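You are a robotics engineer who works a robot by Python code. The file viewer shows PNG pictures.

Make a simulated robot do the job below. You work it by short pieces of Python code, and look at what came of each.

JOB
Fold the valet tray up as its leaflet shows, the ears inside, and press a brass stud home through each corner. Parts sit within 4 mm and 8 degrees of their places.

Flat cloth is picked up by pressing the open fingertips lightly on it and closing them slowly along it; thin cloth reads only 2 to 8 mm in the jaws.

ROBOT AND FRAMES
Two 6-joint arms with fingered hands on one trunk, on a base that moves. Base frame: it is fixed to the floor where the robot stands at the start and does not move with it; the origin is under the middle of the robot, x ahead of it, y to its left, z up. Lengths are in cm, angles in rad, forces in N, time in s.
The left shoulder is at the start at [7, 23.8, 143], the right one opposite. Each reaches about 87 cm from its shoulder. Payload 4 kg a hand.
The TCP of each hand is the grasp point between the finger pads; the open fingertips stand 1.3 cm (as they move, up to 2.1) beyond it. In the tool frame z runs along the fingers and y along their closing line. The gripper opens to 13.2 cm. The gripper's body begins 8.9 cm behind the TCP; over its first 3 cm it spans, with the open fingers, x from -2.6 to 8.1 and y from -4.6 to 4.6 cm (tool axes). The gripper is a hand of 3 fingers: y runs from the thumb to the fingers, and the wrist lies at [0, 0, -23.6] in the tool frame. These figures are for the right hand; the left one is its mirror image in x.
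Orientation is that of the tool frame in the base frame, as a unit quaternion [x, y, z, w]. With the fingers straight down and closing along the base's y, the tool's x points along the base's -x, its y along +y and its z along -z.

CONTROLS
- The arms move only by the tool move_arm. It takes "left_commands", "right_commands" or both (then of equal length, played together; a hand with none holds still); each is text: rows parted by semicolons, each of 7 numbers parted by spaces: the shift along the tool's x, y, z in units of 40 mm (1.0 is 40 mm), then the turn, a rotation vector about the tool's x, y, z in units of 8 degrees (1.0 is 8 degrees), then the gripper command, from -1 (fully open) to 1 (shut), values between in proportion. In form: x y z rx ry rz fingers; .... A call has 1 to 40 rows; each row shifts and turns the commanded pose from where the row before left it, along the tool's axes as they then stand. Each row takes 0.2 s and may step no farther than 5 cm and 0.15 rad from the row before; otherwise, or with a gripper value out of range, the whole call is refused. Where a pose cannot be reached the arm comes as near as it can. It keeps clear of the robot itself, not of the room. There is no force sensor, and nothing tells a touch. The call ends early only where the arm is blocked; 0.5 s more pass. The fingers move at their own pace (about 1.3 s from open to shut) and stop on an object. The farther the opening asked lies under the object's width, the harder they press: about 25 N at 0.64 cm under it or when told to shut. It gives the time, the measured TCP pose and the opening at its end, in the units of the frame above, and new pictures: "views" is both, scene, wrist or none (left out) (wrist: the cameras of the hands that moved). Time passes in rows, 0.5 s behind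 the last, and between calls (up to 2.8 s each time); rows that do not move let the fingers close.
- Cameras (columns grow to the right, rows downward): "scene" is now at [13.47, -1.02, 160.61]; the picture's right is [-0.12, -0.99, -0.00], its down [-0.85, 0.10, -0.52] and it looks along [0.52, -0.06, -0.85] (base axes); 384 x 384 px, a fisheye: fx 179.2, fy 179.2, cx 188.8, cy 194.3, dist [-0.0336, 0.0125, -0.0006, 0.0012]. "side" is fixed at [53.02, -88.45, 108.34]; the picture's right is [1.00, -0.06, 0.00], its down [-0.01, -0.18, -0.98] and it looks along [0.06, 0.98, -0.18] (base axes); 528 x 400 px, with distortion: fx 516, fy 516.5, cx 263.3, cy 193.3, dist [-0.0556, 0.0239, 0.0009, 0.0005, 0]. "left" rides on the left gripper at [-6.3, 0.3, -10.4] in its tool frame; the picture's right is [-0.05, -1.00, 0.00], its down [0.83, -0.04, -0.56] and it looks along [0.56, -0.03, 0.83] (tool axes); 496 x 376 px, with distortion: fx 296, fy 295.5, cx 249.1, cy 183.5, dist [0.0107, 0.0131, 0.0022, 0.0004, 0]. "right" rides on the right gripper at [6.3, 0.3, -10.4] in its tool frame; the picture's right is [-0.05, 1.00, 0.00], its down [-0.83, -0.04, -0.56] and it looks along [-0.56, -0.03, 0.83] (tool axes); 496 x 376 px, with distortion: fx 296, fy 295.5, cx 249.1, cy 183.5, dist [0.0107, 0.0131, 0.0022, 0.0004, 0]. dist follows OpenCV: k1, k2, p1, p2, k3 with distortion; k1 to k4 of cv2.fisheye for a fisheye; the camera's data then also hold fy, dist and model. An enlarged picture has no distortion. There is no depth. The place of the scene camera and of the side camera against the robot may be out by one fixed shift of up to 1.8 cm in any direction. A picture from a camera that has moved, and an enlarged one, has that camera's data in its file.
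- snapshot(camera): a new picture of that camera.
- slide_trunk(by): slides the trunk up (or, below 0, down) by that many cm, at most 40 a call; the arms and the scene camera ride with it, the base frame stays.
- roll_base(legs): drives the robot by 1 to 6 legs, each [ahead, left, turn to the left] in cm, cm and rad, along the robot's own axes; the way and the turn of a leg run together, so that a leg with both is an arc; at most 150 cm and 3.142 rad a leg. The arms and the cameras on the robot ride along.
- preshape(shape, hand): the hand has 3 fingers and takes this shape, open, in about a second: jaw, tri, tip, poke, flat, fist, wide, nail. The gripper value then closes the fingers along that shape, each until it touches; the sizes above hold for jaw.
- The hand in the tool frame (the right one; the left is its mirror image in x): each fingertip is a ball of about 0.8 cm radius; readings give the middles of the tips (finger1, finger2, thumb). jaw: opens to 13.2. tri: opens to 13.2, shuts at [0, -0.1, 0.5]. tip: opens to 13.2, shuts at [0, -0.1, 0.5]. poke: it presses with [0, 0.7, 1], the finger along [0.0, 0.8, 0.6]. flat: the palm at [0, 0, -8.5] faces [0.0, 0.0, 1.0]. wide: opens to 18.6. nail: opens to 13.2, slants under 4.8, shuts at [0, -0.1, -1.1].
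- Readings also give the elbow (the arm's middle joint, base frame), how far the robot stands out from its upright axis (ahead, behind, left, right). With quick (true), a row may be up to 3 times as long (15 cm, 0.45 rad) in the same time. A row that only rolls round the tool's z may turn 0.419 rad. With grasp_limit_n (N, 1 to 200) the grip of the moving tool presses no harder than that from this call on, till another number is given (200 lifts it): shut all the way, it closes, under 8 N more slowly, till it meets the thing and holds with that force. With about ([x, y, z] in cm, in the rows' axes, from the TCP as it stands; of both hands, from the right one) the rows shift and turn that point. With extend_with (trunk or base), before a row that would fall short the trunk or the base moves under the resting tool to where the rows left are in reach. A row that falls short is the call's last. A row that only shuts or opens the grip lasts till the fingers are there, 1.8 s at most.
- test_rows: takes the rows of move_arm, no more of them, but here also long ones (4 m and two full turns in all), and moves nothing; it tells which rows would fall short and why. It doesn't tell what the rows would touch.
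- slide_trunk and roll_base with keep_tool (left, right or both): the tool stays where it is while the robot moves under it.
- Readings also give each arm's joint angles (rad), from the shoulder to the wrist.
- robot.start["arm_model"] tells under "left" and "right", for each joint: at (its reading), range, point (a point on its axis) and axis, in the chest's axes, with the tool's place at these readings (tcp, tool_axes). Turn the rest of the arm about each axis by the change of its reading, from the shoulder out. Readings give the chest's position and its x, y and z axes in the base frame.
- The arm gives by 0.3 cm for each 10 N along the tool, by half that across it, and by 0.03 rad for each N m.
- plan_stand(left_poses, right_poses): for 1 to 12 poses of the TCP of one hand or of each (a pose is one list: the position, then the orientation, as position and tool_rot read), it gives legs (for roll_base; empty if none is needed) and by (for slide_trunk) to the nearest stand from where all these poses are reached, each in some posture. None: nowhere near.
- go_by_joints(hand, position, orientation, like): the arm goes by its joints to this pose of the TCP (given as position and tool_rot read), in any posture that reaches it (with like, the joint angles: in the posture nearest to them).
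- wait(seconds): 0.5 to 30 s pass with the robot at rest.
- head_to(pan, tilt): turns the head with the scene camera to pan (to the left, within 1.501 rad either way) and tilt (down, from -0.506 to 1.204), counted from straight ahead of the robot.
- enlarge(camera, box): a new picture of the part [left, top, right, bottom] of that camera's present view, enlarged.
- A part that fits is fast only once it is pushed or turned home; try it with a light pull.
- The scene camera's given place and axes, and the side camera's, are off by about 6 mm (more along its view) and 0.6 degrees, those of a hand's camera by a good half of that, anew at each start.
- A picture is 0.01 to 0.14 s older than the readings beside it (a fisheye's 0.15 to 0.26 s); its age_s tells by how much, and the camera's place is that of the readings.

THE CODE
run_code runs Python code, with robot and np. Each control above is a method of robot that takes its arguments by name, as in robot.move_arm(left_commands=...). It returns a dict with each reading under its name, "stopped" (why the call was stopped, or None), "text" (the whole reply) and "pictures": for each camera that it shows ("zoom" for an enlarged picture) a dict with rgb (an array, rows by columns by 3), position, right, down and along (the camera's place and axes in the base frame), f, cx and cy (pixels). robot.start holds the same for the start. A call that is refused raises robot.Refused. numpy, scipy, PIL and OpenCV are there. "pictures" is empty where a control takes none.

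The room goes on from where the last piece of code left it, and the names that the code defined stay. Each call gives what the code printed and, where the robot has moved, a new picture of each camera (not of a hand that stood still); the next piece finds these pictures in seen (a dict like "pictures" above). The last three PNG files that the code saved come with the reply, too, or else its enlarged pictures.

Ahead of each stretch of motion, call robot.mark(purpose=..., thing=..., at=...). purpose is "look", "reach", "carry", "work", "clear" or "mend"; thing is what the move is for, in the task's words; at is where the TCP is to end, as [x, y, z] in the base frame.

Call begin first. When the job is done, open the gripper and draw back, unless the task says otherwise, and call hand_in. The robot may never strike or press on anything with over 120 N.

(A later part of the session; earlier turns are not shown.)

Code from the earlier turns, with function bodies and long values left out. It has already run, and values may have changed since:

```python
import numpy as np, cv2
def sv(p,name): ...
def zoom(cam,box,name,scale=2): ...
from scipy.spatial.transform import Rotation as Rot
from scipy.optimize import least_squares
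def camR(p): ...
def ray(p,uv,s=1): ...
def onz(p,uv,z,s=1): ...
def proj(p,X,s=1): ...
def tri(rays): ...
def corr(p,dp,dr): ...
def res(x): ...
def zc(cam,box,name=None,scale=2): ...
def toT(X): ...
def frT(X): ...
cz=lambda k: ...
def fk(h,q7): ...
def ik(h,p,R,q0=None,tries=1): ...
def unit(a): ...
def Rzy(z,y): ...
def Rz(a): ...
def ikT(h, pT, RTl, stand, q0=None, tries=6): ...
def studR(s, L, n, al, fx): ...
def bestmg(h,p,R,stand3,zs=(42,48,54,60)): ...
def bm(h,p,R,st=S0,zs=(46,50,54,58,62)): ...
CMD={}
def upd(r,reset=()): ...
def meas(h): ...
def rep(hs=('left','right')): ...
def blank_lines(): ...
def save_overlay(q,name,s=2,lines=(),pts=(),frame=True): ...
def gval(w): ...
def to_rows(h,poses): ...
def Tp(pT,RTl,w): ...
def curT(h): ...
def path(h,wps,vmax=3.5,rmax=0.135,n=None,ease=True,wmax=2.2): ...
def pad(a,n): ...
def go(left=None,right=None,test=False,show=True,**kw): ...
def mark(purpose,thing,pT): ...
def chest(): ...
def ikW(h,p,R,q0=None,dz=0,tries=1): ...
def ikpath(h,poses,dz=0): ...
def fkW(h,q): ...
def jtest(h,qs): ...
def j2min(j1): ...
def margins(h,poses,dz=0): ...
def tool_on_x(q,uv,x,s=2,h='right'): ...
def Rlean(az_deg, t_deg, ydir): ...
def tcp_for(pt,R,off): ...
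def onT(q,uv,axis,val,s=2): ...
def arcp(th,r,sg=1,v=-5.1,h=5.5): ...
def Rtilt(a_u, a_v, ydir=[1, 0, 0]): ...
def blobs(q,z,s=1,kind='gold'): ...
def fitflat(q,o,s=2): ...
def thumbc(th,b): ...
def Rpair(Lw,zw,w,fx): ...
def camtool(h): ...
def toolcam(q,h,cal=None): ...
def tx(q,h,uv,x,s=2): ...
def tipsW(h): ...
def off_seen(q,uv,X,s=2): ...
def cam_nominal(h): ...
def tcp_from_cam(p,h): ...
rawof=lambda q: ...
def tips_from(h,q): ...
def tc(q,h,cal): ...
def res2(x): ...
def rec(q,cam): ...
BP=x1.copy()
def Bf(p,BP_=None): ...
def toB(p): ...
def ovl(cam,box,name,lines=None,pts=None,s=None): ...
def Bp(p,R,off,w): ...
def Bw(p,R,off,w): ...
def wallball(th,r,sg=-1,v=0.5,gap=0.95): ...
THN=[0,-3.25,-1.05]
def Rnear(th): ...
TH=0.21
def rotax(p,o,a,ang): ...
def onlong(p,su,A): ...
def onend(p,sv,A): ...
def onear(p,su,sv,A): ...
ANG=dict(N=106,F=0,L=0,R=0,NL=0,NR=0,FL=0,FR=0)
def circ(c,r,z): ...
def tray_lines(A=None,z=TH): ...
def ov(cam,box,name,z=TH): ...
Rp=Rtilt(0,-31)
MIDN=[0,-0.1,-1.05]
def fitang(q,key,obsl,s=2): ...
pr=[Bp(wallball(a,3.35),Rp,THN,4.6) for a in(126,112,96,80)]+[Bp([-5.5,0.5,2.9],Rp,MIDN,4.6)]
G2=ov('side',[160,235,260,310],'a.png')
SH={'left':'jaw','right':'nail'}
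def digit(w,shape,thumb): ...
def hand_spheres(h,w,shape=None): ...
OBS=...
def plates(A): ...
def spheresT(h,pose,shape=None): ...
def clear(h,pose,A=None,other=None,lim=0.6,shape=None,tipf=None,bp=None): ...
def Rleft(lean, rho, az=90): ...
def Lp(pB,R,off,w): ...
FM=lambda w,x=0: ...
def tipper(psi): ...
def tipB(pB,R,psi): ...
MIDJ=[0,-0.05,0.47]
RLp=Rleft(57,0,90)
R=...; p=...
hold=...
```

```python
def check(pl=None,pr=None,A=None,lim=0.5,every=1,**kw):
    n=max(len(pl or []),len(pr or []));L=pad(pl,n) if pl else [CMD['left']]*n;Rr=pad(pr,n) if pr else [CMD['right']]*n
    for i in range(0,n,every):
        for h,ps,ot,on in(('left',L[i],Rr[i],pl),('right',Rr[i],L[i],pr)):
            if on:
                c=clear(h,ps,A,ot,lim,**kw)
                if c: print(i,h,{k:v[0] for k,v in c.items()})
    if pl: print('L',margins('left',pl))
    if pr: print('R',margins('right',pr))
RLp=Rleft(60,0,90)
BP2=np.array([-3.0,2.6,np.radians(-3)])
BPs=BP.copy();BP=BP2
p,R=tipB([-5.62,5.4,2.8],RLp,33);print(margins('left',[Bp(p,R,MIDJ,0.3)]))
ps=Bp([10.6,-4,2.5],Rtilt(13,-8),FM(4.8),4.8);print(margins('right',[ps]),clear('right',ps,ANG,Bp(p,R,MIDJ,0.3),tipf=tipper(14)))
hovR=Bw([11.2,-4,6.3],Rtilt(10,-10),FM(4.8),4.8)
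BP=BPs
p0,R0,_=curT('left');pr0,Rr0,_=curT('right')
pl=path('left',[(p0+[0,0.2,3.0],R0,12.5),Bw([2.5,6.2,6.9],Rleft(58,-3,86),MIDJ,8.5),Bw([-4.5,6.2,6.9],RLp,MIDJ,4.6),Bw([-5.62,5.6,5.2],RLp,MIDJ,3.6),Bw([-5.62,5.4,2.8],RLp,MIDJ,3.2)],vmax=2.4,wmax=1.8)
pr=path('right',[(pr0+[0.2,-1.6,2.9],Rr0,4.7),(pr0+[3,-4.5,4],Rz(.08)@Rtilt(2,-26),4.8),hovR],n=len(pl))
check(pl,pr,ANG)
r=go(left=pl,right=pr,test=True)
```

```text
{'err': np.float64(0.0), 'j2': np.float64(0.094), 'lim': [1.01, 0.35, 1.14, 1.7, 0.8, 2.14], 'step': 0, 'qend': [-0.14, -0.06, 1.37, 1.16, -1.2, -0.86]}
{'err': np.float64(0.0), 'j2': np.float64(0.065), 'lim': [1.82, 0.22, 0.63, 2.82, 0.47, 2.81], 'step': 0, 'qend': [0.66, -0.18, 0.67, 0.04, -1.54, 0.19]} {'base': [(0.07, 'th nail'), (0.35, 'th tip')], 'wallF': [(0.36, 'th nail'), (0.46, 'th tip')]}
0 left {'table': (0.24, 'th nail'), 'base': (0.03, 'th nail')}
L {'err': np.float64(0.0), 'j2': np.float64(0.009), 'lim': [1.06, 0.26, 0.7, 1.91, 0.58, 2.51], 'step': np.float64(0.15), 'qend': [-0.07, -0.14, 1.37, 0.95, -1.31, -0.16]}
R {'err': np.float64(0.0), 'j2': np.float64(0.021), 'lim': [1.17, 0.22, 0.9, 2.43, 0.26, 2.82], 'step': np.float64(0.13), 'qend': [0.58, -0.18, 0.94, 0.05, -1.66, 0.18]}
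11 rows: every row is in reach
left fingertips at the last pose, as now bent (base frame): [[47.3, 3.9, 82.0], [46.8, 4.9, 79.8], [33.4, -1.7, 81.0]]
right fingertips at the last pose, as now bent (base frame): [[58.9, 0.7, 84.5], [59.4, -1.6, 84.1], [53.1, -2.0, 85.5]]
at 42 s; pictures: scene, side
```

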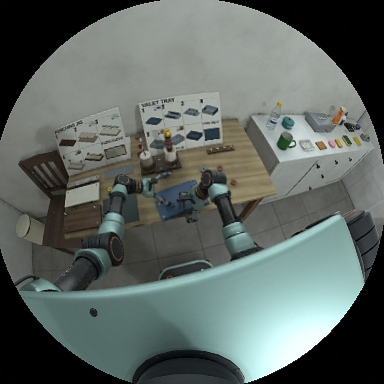

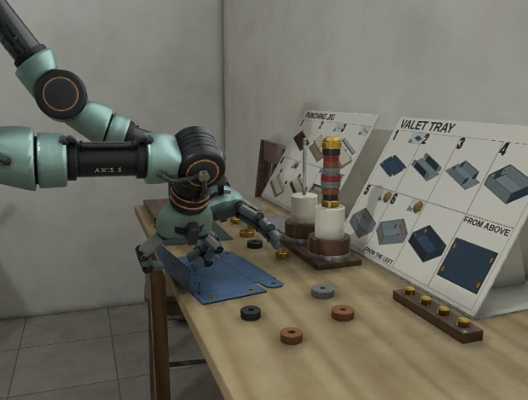

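```python
pl=[Tp(p0+[0,0,z],R0,13.2) for z in(0.9,2.2)]
save=CMD['left'];CMD['left']=list(pl[-1])
pl+=path('left',[(p0+[-0.3,0.3,3.6],R0,12.8),Bw([2.5,6.2,7.2],Rleft(58,-3,86),MIDJ,8.5),Bw([-4.5,6.2,7.1],RLp,MIDJ,4.6),Bw([-5.62,5.6,5.4],RLp,MIDJ,3.6),Bw([-5.62,5.4,2.8],RLp,MIDJ,3.2)],vmax=2.3,wmax=1.8)
CMD['left']=save
pr=path('right',[(pr0+[0.1,-1.7,3.2],Rr0,4.7),(pr0+[3,-4.5,4.2],Rz(.08)@Rtilt(2,-26),4.8),hovR],n=len(pl))
check(pl,pr,ANG)
r=go(left=pl,right=pr,test=True)
if 'fall short' not in r['text']:
    mark('reach','near long wall of the valet tray',toT(pl[-1][0]));go(left=pl,right=pr)
    G2=ov('side',[140,205,310,333],'a.png');H1=ov('left',[100,60,400,290],'b.png')
```

```text
0 left {'table': (0.26, 'th nail'), 'base': (0.05, 'th nail')}
L {'err': np.float64(0.0), 'j2': np.float64(0.008), 'lim': [1.06, 0.26, 0.7, 1.91, 0.58, 2.51], 'step': np.float64(0.13), 'qend': [-0.07, -0.14, 1.37, 0.95, -1.31, -0.16]}
R {'err': np.float64(0.0), 'j2': np.float64(0.018), 'lim': [1.17, 0.22, 0.89, 2.42, 0.25, 2.82], 'step': np.float64(0.11), 'qend': [0.58, -0.18, 0.94, 0.05, -1.66, 0.18]}
13 rows: every row is in reach
left fingertips at the last pose, as now bent (base frame): [[47.3, 3.9, 82.0], [46.8, 4.9, 79.8], [33.4, -1.7, 81.0]]
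right fingertips at the last pose, as now bent (base frame): [[58.9, 0.7, 84.5], [59.4, -1.6, 84.1], [53.1, -2.0, 85.5]]
left T [-9.72  5.93  3.11] err [-0.31 -0.08  0.08] rot err deg [ 0.08  0.04 -0.07] w 3.29 tips [[-1.1, 2.14, 0.41], [1.13, 2.09, 0.41], [-0.09, -2.39, 0.36]] q [-0.089, -0.14, 0.0, 1.4, 0.942, -1.319, -0.159]
right T [ 4.67 -1.51  5.63] err [-0.02  0.11 -0.18] rot err deg [-0.    0.24 -0.05] w 4.85 tips [[1.19, 3.19, -1.1], [-1.16, 3.16, -1.09], [-0.08, -3.34, -1.21]] q [0.56, -0.188, 0.0, 0.969, 0.042, -1.681, 0.185]
t 45.4 chest [2.19, -8.13, 135.89] base [1.97, -8.2, 0.303]
at 45 s; pictures: scene, right, left, side, a.png, b.png
```

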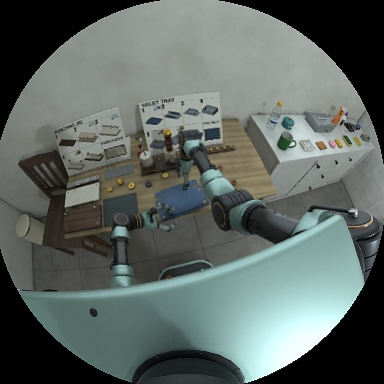

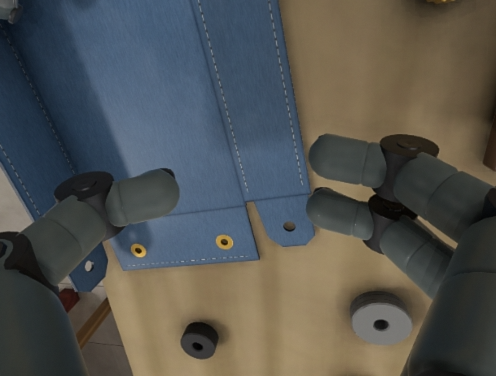

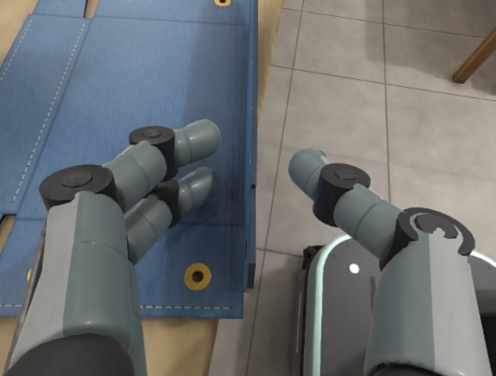

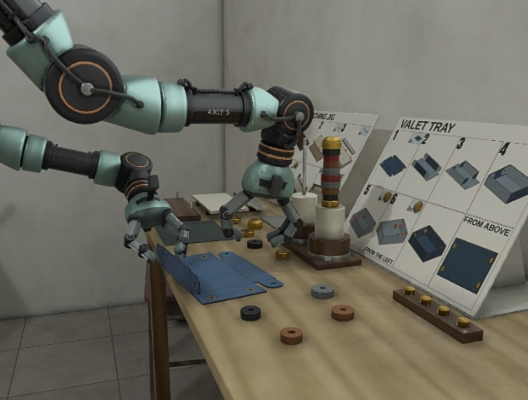

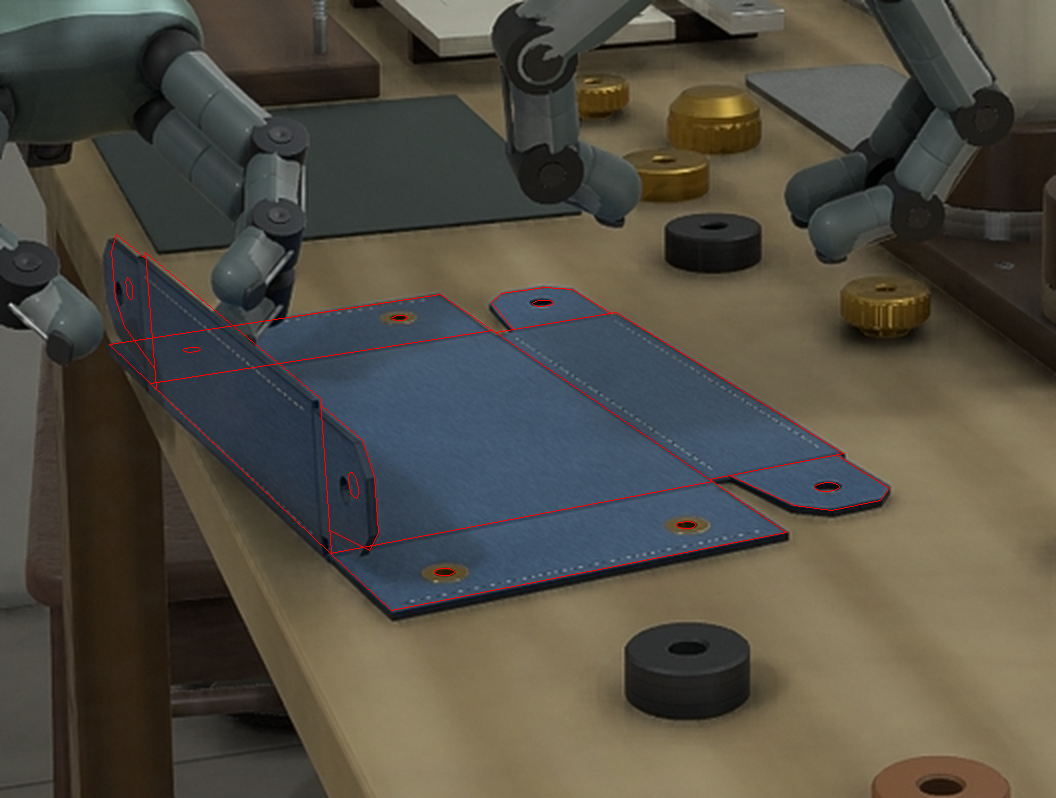

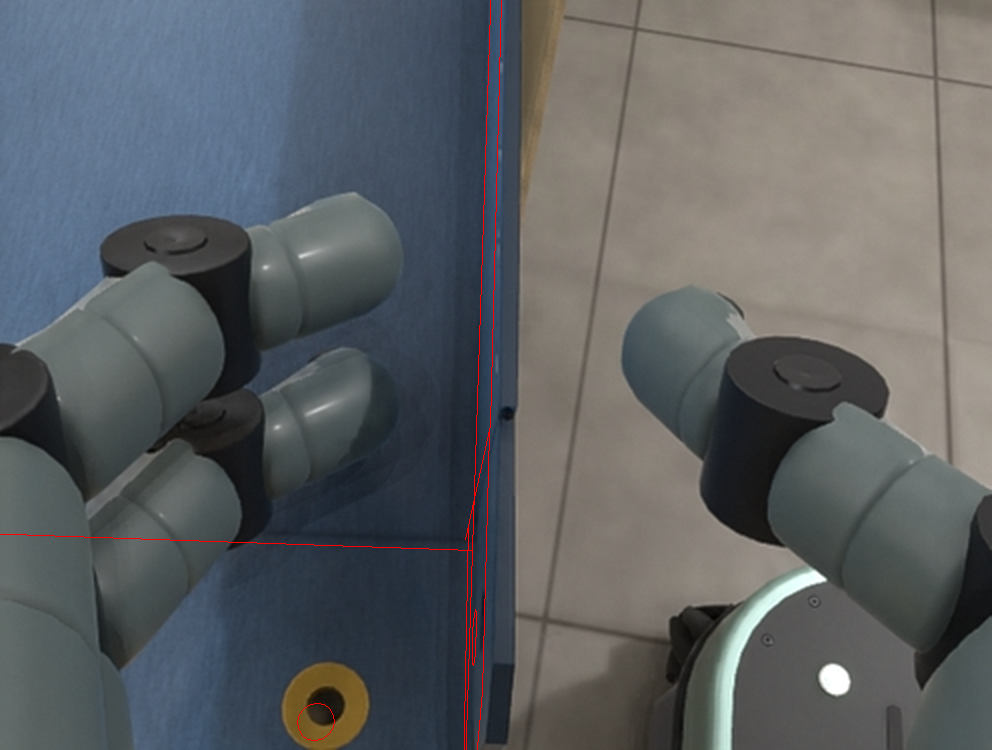

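```python
PIN=[-5.62,5.4,2.65]
pl=[Bp(PIN,RLp,MIDJ,2.0),Bp(PIN,RLp,MIDJ,0)]
mark('work','valet tray',toT(pl[-1][0]));go(left=pl,show=False)
pl=[]
for s in [0.06,0.18,0.34,0.5,0.66,0.82,0.94,1]:
    BP=BPs+(BP2-BPs)*s;p,R=tipB(PIN,RLp,30*s);pl.append(Bp(p+[0,0,0.15*min(1,3*s)],R,MIDJ,0))
print(margins('left',pl));r=go(left=pl,test=True)
if 'fall short' not in r['text']:
    mark('work','valet tray',toT(pl[-1][0]));go(left=pl)
    G2=ov('side',[130,205,300,333],'a.png');S1=ov('scene',[140,170,215,245],'b.png')
```

```text
{'err': np.float64(0.0), 'j2': np.float64(0.02), 'lim': [1.02, 0.27, 1.11, 1.72, 0.7, 2.21], 'step': np.float64(0.11), 'qend': [-0.13, -0.05, 1.38, 1.14, -1.23, -0.79]}
8 rows: every row is in reach
left fingertips at the last pose, as now bent (base frame): [[39.3, 3.3, 81.7], [40.1, 4.8, 80.0], [38.5, 3.9, 80.3]]
left T [-9.93  8.62  2.73] err [-0.22 -0.15  0.07] rot err deg [-0.02 -0.03 -0.03] w 0.0 tips [[-1.18, 0.47, 0.45], [1.23, 0.54, 0.48], [0.0, -0.85, 0.22]] q [-0.148, -0.059, 0.0, 1.403, 1.133, -1.227, -0.787]
t 49.7 chest [2.18, -8.12, 135.89] base [1.97, -8.2, 0.303]
at 50 s; pictures: scene, left, side, a.png, b.png
```

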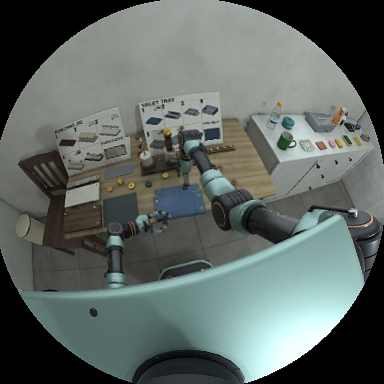

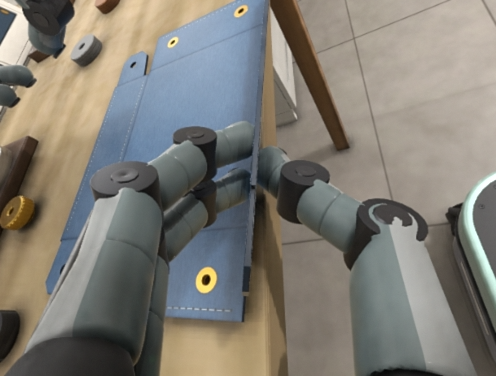

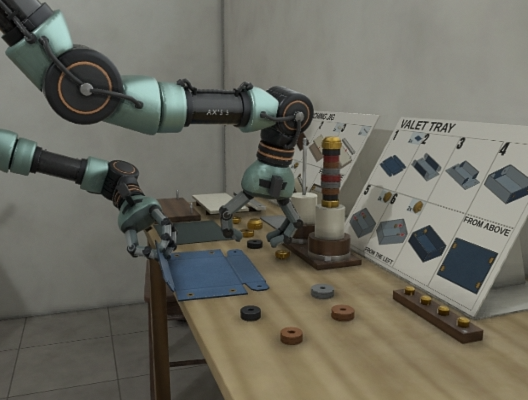

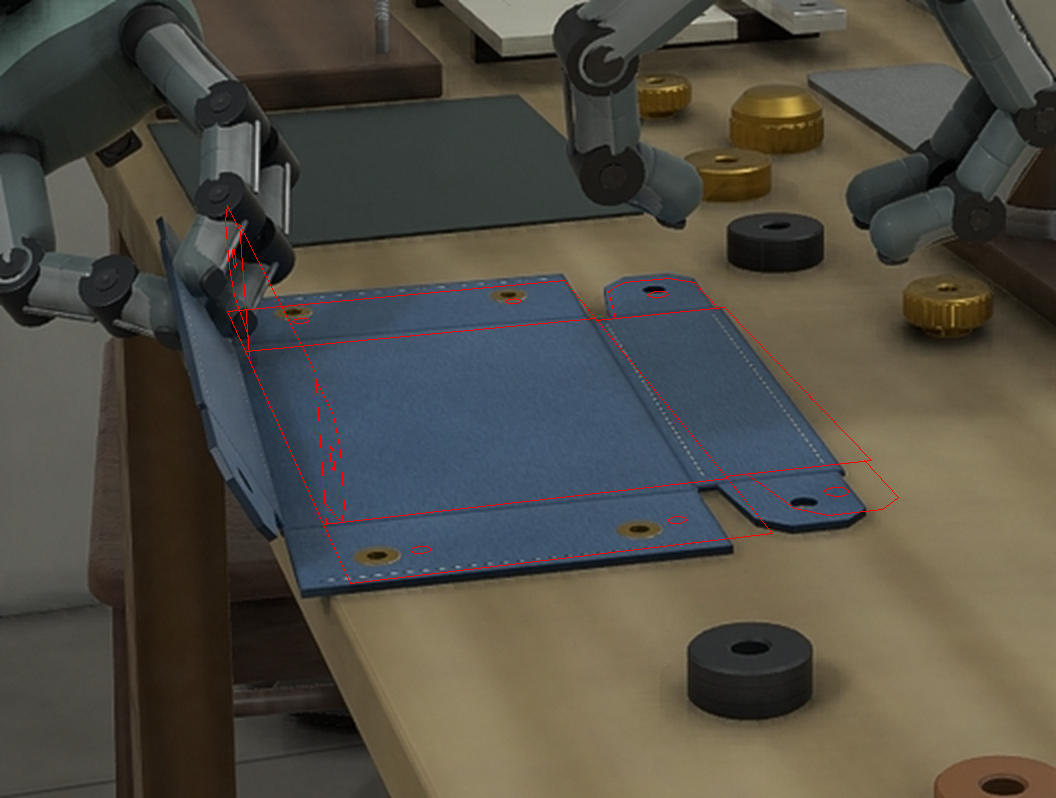

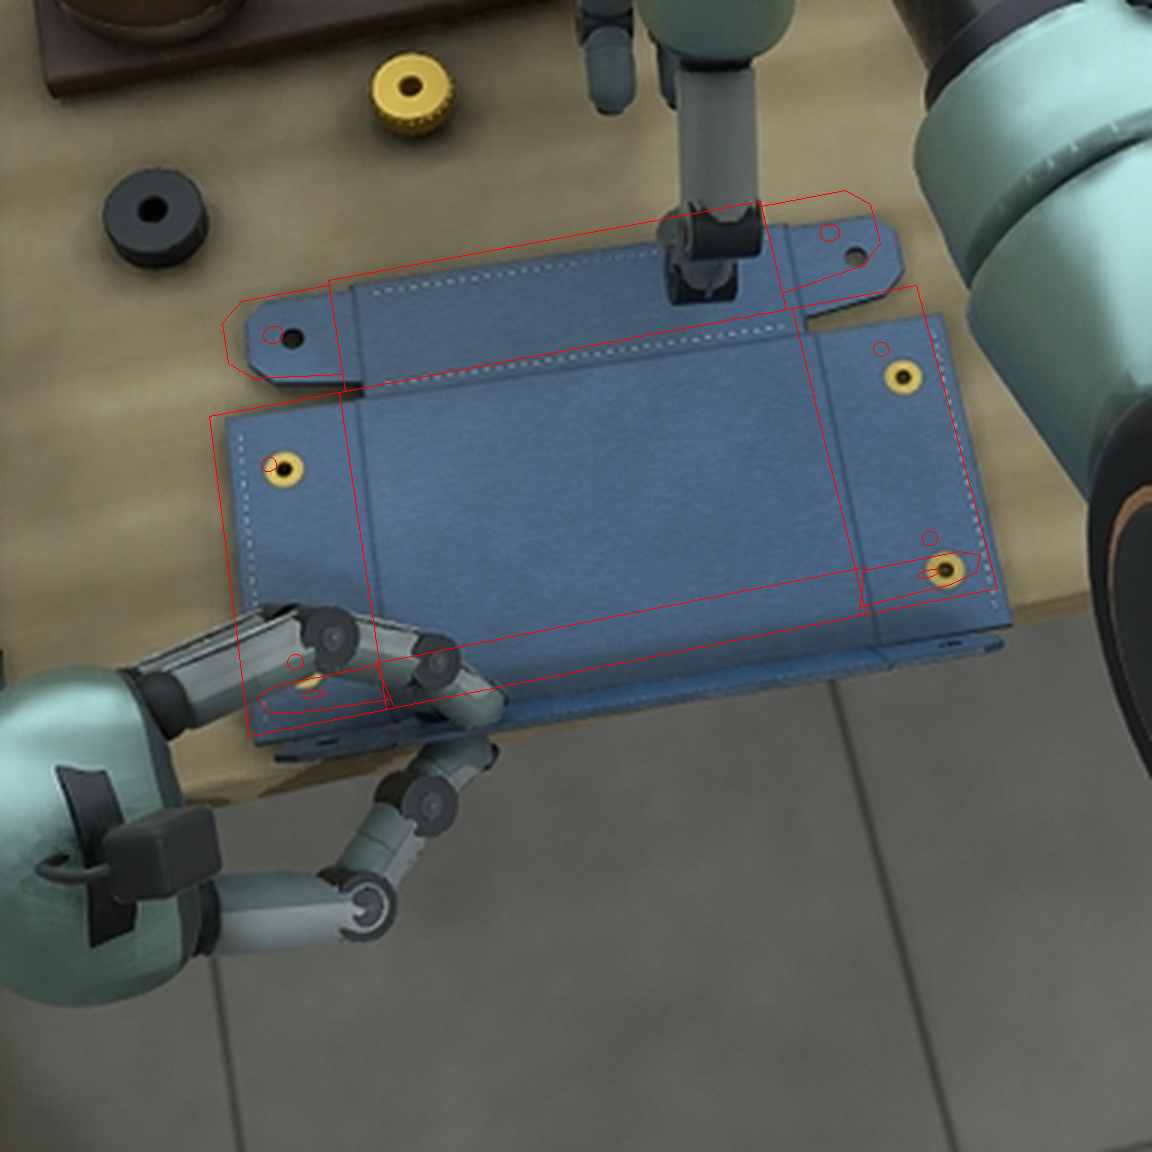

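```python
def feat(name,A):
    k=name[0];su=1 if name[1]=='F' else -1;sv=1 if name[2]=='L' else -1;z=0 if name.endswith('o') else TH
    if k=='g': return onend([3.41*su,10.03*sv,z],sv,A)
    if k=='e': return onend([5.5*su,11.7*sv,z],sv,A)
    if k=='h': return onear([8.04*su,9.33*sv,z],su,sv,A)
    if k=='l': return onlong([9.7*su,7.3*sv,z],su,A)
    if k=='b': return np.array([5.5*su,7.5*sv,z])
    if k=='t': return onear([8.8*su,10.9*sv,z],su,sv,A)
    if k=='s': return onear([7.35*su,10.9*sv,z],su,sv,A)
def fit6(views,free=(),flat=False,shift=True):
    n0=3 if flat else 6
    def un(x):
        A=dict(ANG);A.update(dict(zip(free,x[n0:n0+len(free)])))
        R=Rz(x[2]) if flat else Rz(x[2])@Rot.from_rotvec([x[4],x[5],0]).as_matrix();t=np.array([x[0],x[1],0 if flat else x[3]]);return A,R,t
    def f(x):
        A,R,t=un(x);r=[];N=x[n0+len(free):].reshape(-1,3)
        for i,(q,s,o,sg) in enumerate(views):
            for nm,uv in o.items(): r+=list((proj(q,frT(R@feat(nm,A)+t+N[i]),s)-uv)/2)
            r+=list(N[i]/sg)
        return np.array(r)
    r=least_squares(f,np.r_[BP,np.zeros(n0-3),[ANG[k] for k in free],np.zeros(3*len(views))]);A,R,t=un(r.x)
    print('t',t,'yaw',round(np.degrees(r.x[2]),2),'tilts',np.degrees(r.x[4:6]) if not flat else '',{k:round(float(A[k]),1) for k in free},'shifts',r.x[n0+len(free):],'max px',round(2*np.abs(r.fun).max(),1))
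    return A,R,t,r.x
A,R,t,x=fit6([(G2,2,dict(gNR=(377,555),gFR=(638,529),gNL=(293,313),gFL=(508,296),eNR=(303,589),eFR=(732,546),eFL=(562,275),hFR=(803,502),hFL=(654,290),lNR=(205,404),lFR=(846,472)),.03),
(S1,3,dict(gFL=(283,470),gFR=(903,377),gNR=(945,570),hFL=(292,338),hFR=(855,256),eFL=(227,420),eFR=(941,314),eNR=(1011,624),lFL=(350,287)),.2)],('N','F'))
for n in['lFLo','lFRo','bFLo','bFRo','bNLo','bNRo']: print(n,R@feat(n,A)+t)
```

```text
t [-3.71  2.4   0.16] yaw -5.29 tilts [ 0.83 -0.19] {'N': 60.6, 'F': -0.8} shifts [ 0.    0.   -0.   -0.07 -0.07  0.01] max px 3.4
lFLo [6.62 8.77 0.24]
lFRo [ 5.27 -5.76  0.03]
bFLo [2.45 9.36 0.29]
bFRo [ 1.07 -5.58  0.07]
bNLo [-8.5  10.37  0.25]
bNRo [-9.88 -4.56  0.03]
at 50 s; pictures: none, as the robot has not moved
```

```python
pl=[]
for s in [0.15,0.45,0.78,1]:
    BP=BP2+np.array([0.5,0,np.radians(1)])*s;p,R=tipB(PIN,RLp,30+16*s);pl.append(Bp(p+[0,0,0.15],R,MIDJ,0))
print(margins('left',pl),clear('left',pl[-1]));r=go(left=pl,test=True)
if 'fall short' not in r['text']:
    mark('work','valet tray',toT(pl[-1][0]));go(left=pl)
    G2=ov('side',[130,205,300,333],'a.png');S1=ov('scene',[140,170,215,245],'b.png')
```

```text
{'err': np.float64(0.0), 'j2': np.float64(0.095), 'lim': [0.96, 0.35, 1.14, 1.56, 0.8, 1.83], 'step': np.float64(0.13), 'qend': [-0.19, -0.06, 1.34, 1.31, -1.1, -1.18]} {}
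4 rows: every row is in reach
left fingertips at the last pose, as now bent (base frame): [[38.9, 3.1, 81.2], [40.0, 4.6, 79.8], [38.5, 3.8, 79.6]]
left T [-10.2    8.65   2.24] err [-0.25 -0.02  0.06] rot err deg [ 0.21 -0.1  -0.07] w 0.01 tips [[-1.2, 0.61, 0.49], [1.23, 0.54, 0.48], [0.0, -0.85, 0.22]] q [-0.208, -0.058, 0.0, 1.368, 1.299, -1.105, -1.171]
t 51.0 chest [2.15, -8.13, 135.89] base [1.97, -8.2, 0.303]
at 52 s; pictures: scene, left, side, a.png, b.png
```

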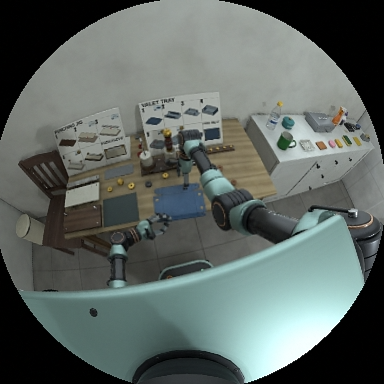

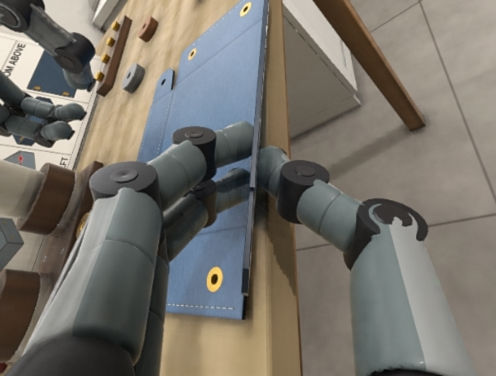

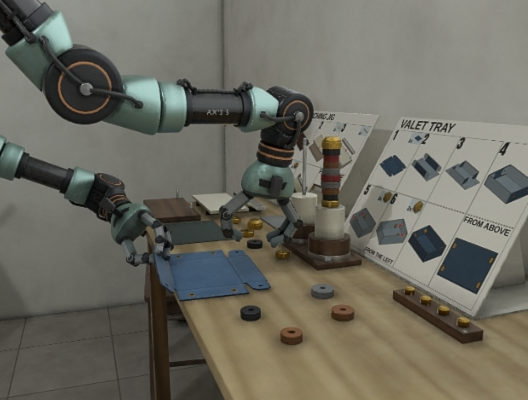

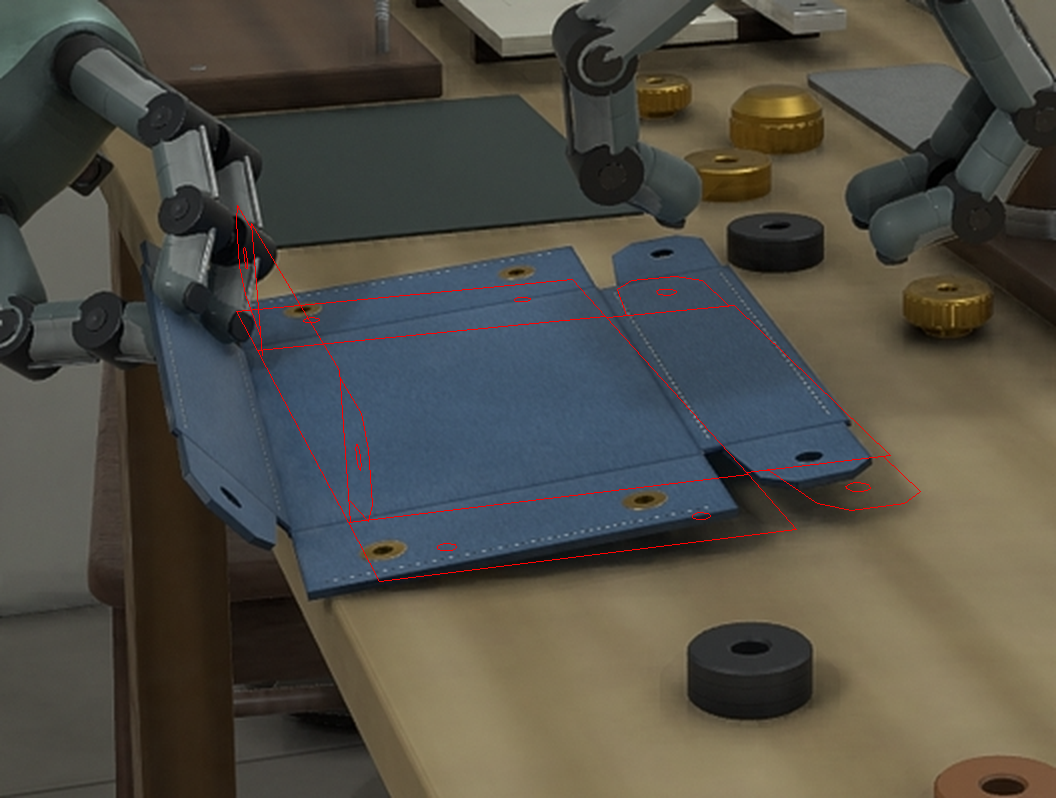

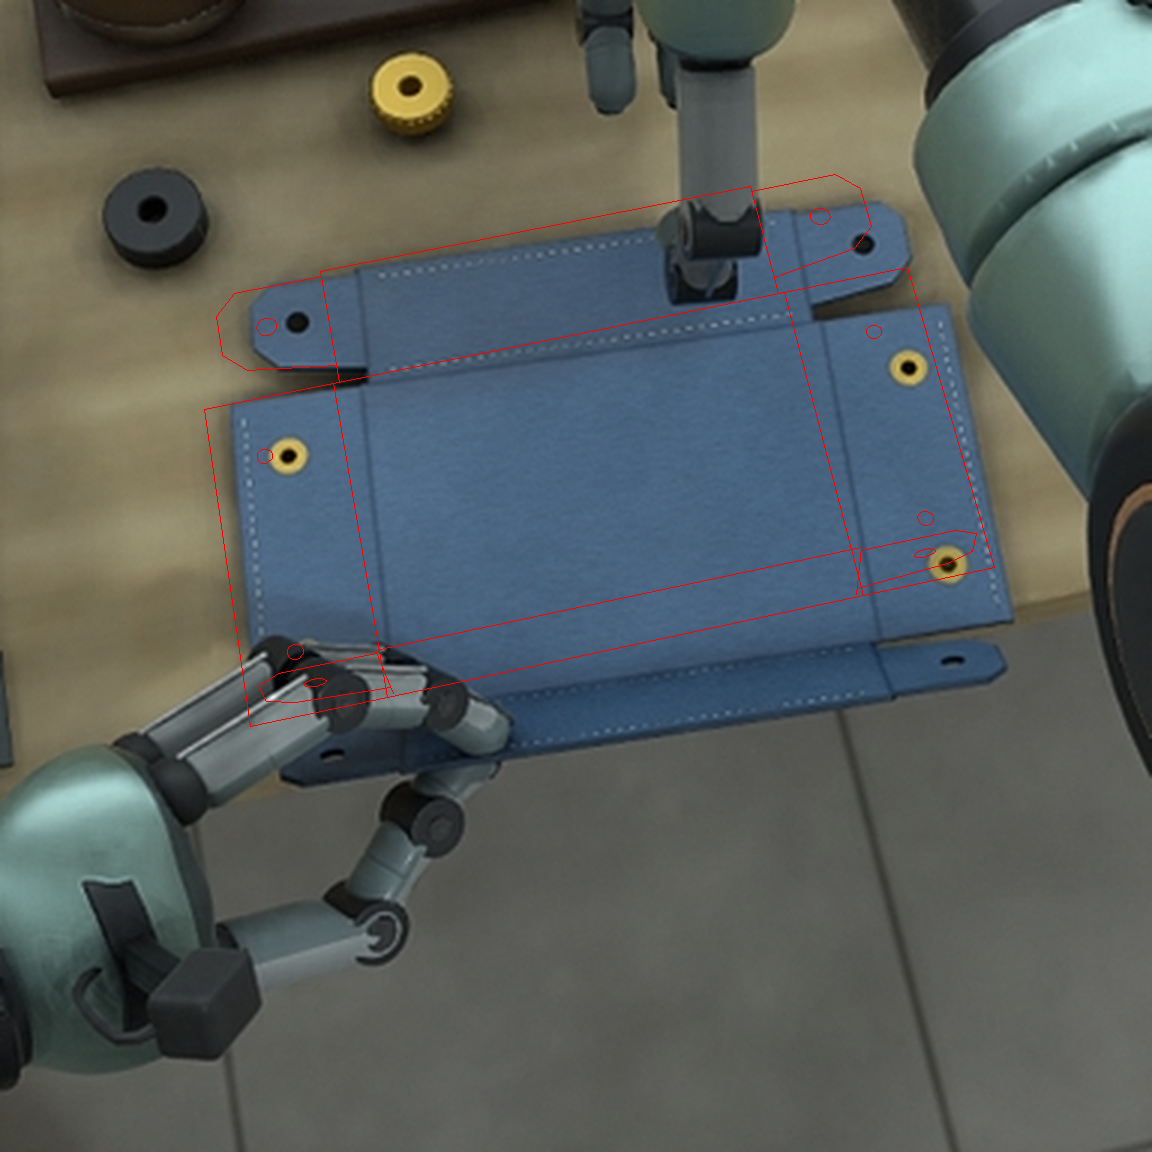

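```python
A,R,t,x=fit6([(G2,2,dict(gNR=(384,550),gFR=(645,499),gNL=(302,309),gFL=(516,273),eNR=(309,593),eFR=(737,508),eFL=(571,246),hFR=(808,457),hFL=(661,254),lNR=(178,428),lFR=(848,419),hNR=(230,496)),.03),
(S1,3,dict(gFL=(288,456),gFR=(908,368),gNR=(947,565),hFL=(297,322),hFR=(862,244),eFL=(231,404),eFR=(948,304),eNR=(1013,620),lFL=(356,268),hNR=(952,660)),.2)],('N','F'))
for n in['lFLo','lFRo','bFLo','bFRo','bNLo','bNRo']: print(n,R@feat(n,A)+t)
```

```text
t [-3.52  2.27  0.63] yaw -5.65 tilts [ 0.66 -5.78] {'N': 52.1, 'F': -0.1} shifts [-0.    0.    0.01  0.02 -0.18 -0.6 ] max px 6.0
lFLo [6.8  8.58 1.68]
lFRo [ 5.37 -5.95  1.51]
bFLo [2.66 9.19 1.26]
bFRo [ 1.19 -5.74  1.09]
bNLo [-8.23 10.27  0.16]
bNRo [-9.7  -4.65 -0.01]
at 52 s; pictures: none, as the robot has not moved
```

```python
BPh=BP.copy()   # frame in which the left hand's pinch is planned
pl=[]
for s in [0.3,0.7,1]:
    p,R=tipB(PIN,RLp,46+5.5*s);pl.append(Bp(p+[0,0,0.15],R,MIDJ,0))
BP=np.array([-3.5,2.27,np.radians(-5.65)])
Ru=Rtilt(16,-8)
pr=path('right',[Bw([11.3,-3.6,3.6],Ru,FM(4.8),4.8),Bw([10.8,-3.6,1.9],Ru,FM(4.8),4.8),Bw([9.9,-3.6,1.5],Ru,FM(4.8),4.8),Bw([8.2,-3.6,1.45],Ru,FM(4.8),4.8)],vmax=1.1)
check(None,pr,dict(ANG,N=52),tipf=tipper(11.3))
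r=go(left=pl,right=pr,test=True)
```

```text
4 right {'base': (0.45, 'th nail'), 'wallF': (0.48, 'th nail')}
5 right {'table': (0.34, 'f- nail'), 'base': (0.1, 'th nail')}
6 right {'table': (0.2, 'f- nail'), 'base': (0.13, 'th nail')}
7 right {'table': (0.18, 'f- nail'), 'base': (0.25, 'th nail'), 'wallF': (0.42, 'f+ tip')}
8 right {'table': (0.17, 'f- nail'), 'base': (0.31, 'th nail'), 'wallF': (0.36, 'f+ tip')}
R {'err': np.float64(0.0), 'j2': np.float64(0.04), 'lim': [1.71, 0.22, 0.56, 2.79, 0.35, 2.77], 'step': np.float64(0.12), 'qend': [0.56, -0.18, 0.81, 0.04, -1.62, 0.24]}
9 rows: every row is in reach
left fingertips at the last pose, as now bent (base frame): [[38.7, 3.0, 81.1], [39.9, 4.6, 79.7], [38.3, 3.7, 79.4]]
right fingertips at the last pose, as now bent (base frame): [[55.6, -0.5, 79.6], [56.0, -2.8, 79.3], [49.7, -2.9, 81.3]]
at 52 s; pictures: scene, side
```

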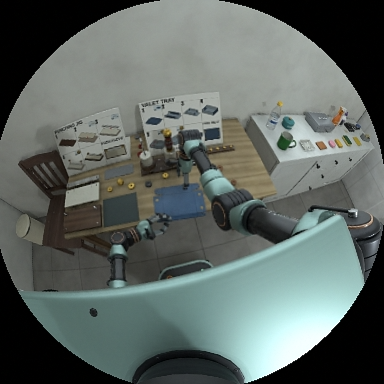

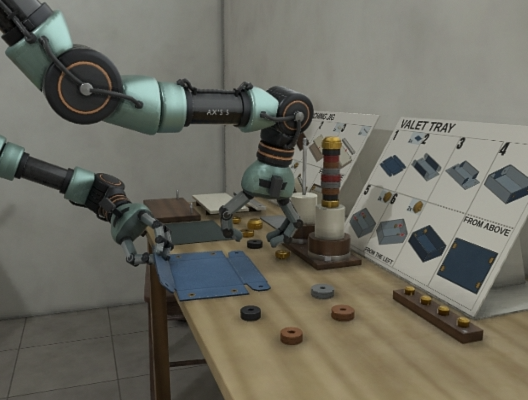

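```python
Ru=Rtilt(20,-7)
pr=path('right',[Bw([11.2,-3.6,3.6],Ru,FM(4.8),4.8),Bw([10.7,-3.6,1.6],Ru,FM(4.8),4.8)],vmax=1.4)
check(None,pr,dict(ANG,N=52),tipf=tipper(11.3))
r=go(left=pl,right=pr,test=True)
if 'fall short' not in r['text']:
    mark('reach','far long wall of the valet tray',toT(pr[-1][0]));go(left=pl,right=pr)
    G2=ov('side',[170,215,310,321],'a.png')
```

```text
5 right {'table': (0.35, 'f- nail'), 'base': (0.36, 'th nail'), 'wallF': (0.45, 'th nail')}
R {'err': np.float64(0.22), 'j2': np.float64(0.049), 'lim': [1.75, 0.22, 0.15, 2.76, 0.34, 2.76], 'step': np.float64(0.32), 'qend': [0.91, -0.16, 0.19, 0.11, -1.4, 0.23]}
6 rows: every row is in reach
left fingertips at the last pose, as now bent (base frame): [[38.7, 3.0, 81.1], [39.9, 4.6, 79.7], [38.3, 3.7, 79.4]]
right fingertips at the last pose, as now bent (base frame): [[58.0, 0.0, 79.7], [58.4, -2.3, 79.5], [52.3, -2.4, 81.9]]
left T [-10.55   8.73   2.29] err [-0.42  0.06  0.32] rot err deg [ 0.09 -0.04 -0.14] w 0.0 tips [[-1.2, 0.61, 0.49], [1.23, 0.54, 0.48], [0.0, -0.85, 0.22]] q [-0.216, -0.056, 0.0, 1.335, 1.374, -1.084, -1.325]
right T [ 3.45 -1.83  1.54] err [-0.04  0.08 -0.14] rot err deg [0.1  0.09 0.24] w 4.85 tips [[1.19, 3.19, -1.1], [-1.16, 3.16, -1.09], [-0.08, -3.34, -1.21]] q [0.888, -0.161, 0.0, 0.223, 0.099, -1.426, 0.232]
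t 53.3 chest [2.16, -8.13, 135.93] base [1.97, -8.2, 0.303]
at 53 s; pictures: scene, right, left, side, a.png
```

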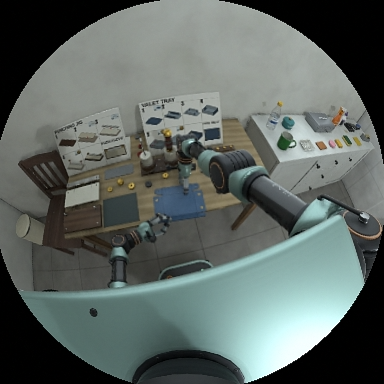

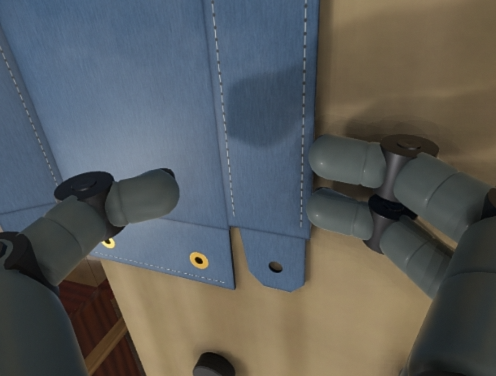

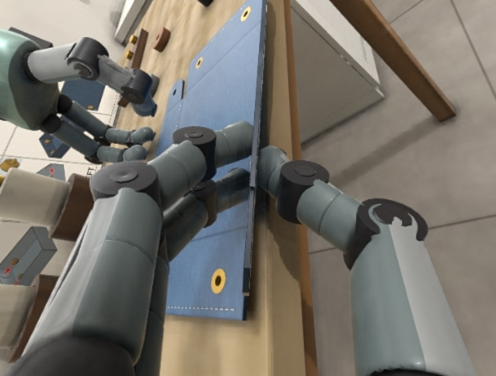

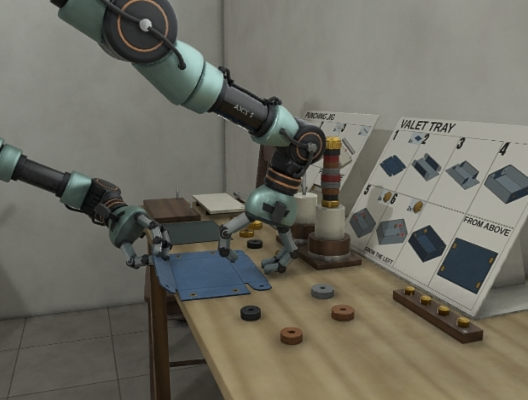

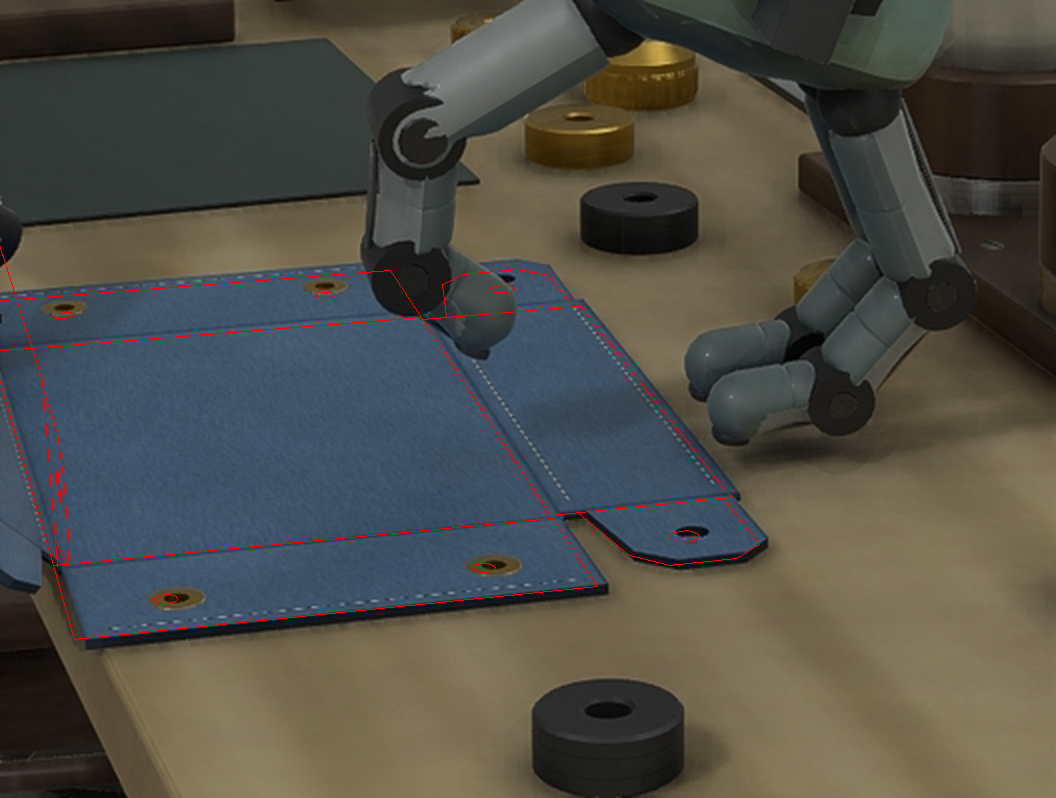

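```python
G2=ov('side',[120,215,290,343],'a.png');S1=ov('scene',[140,170,215,245],'b.png');H1=ov('left',[150,90,350,240],'c.png')
```

```text
at 53 s; pictures: a.png, b.png, c.png
```

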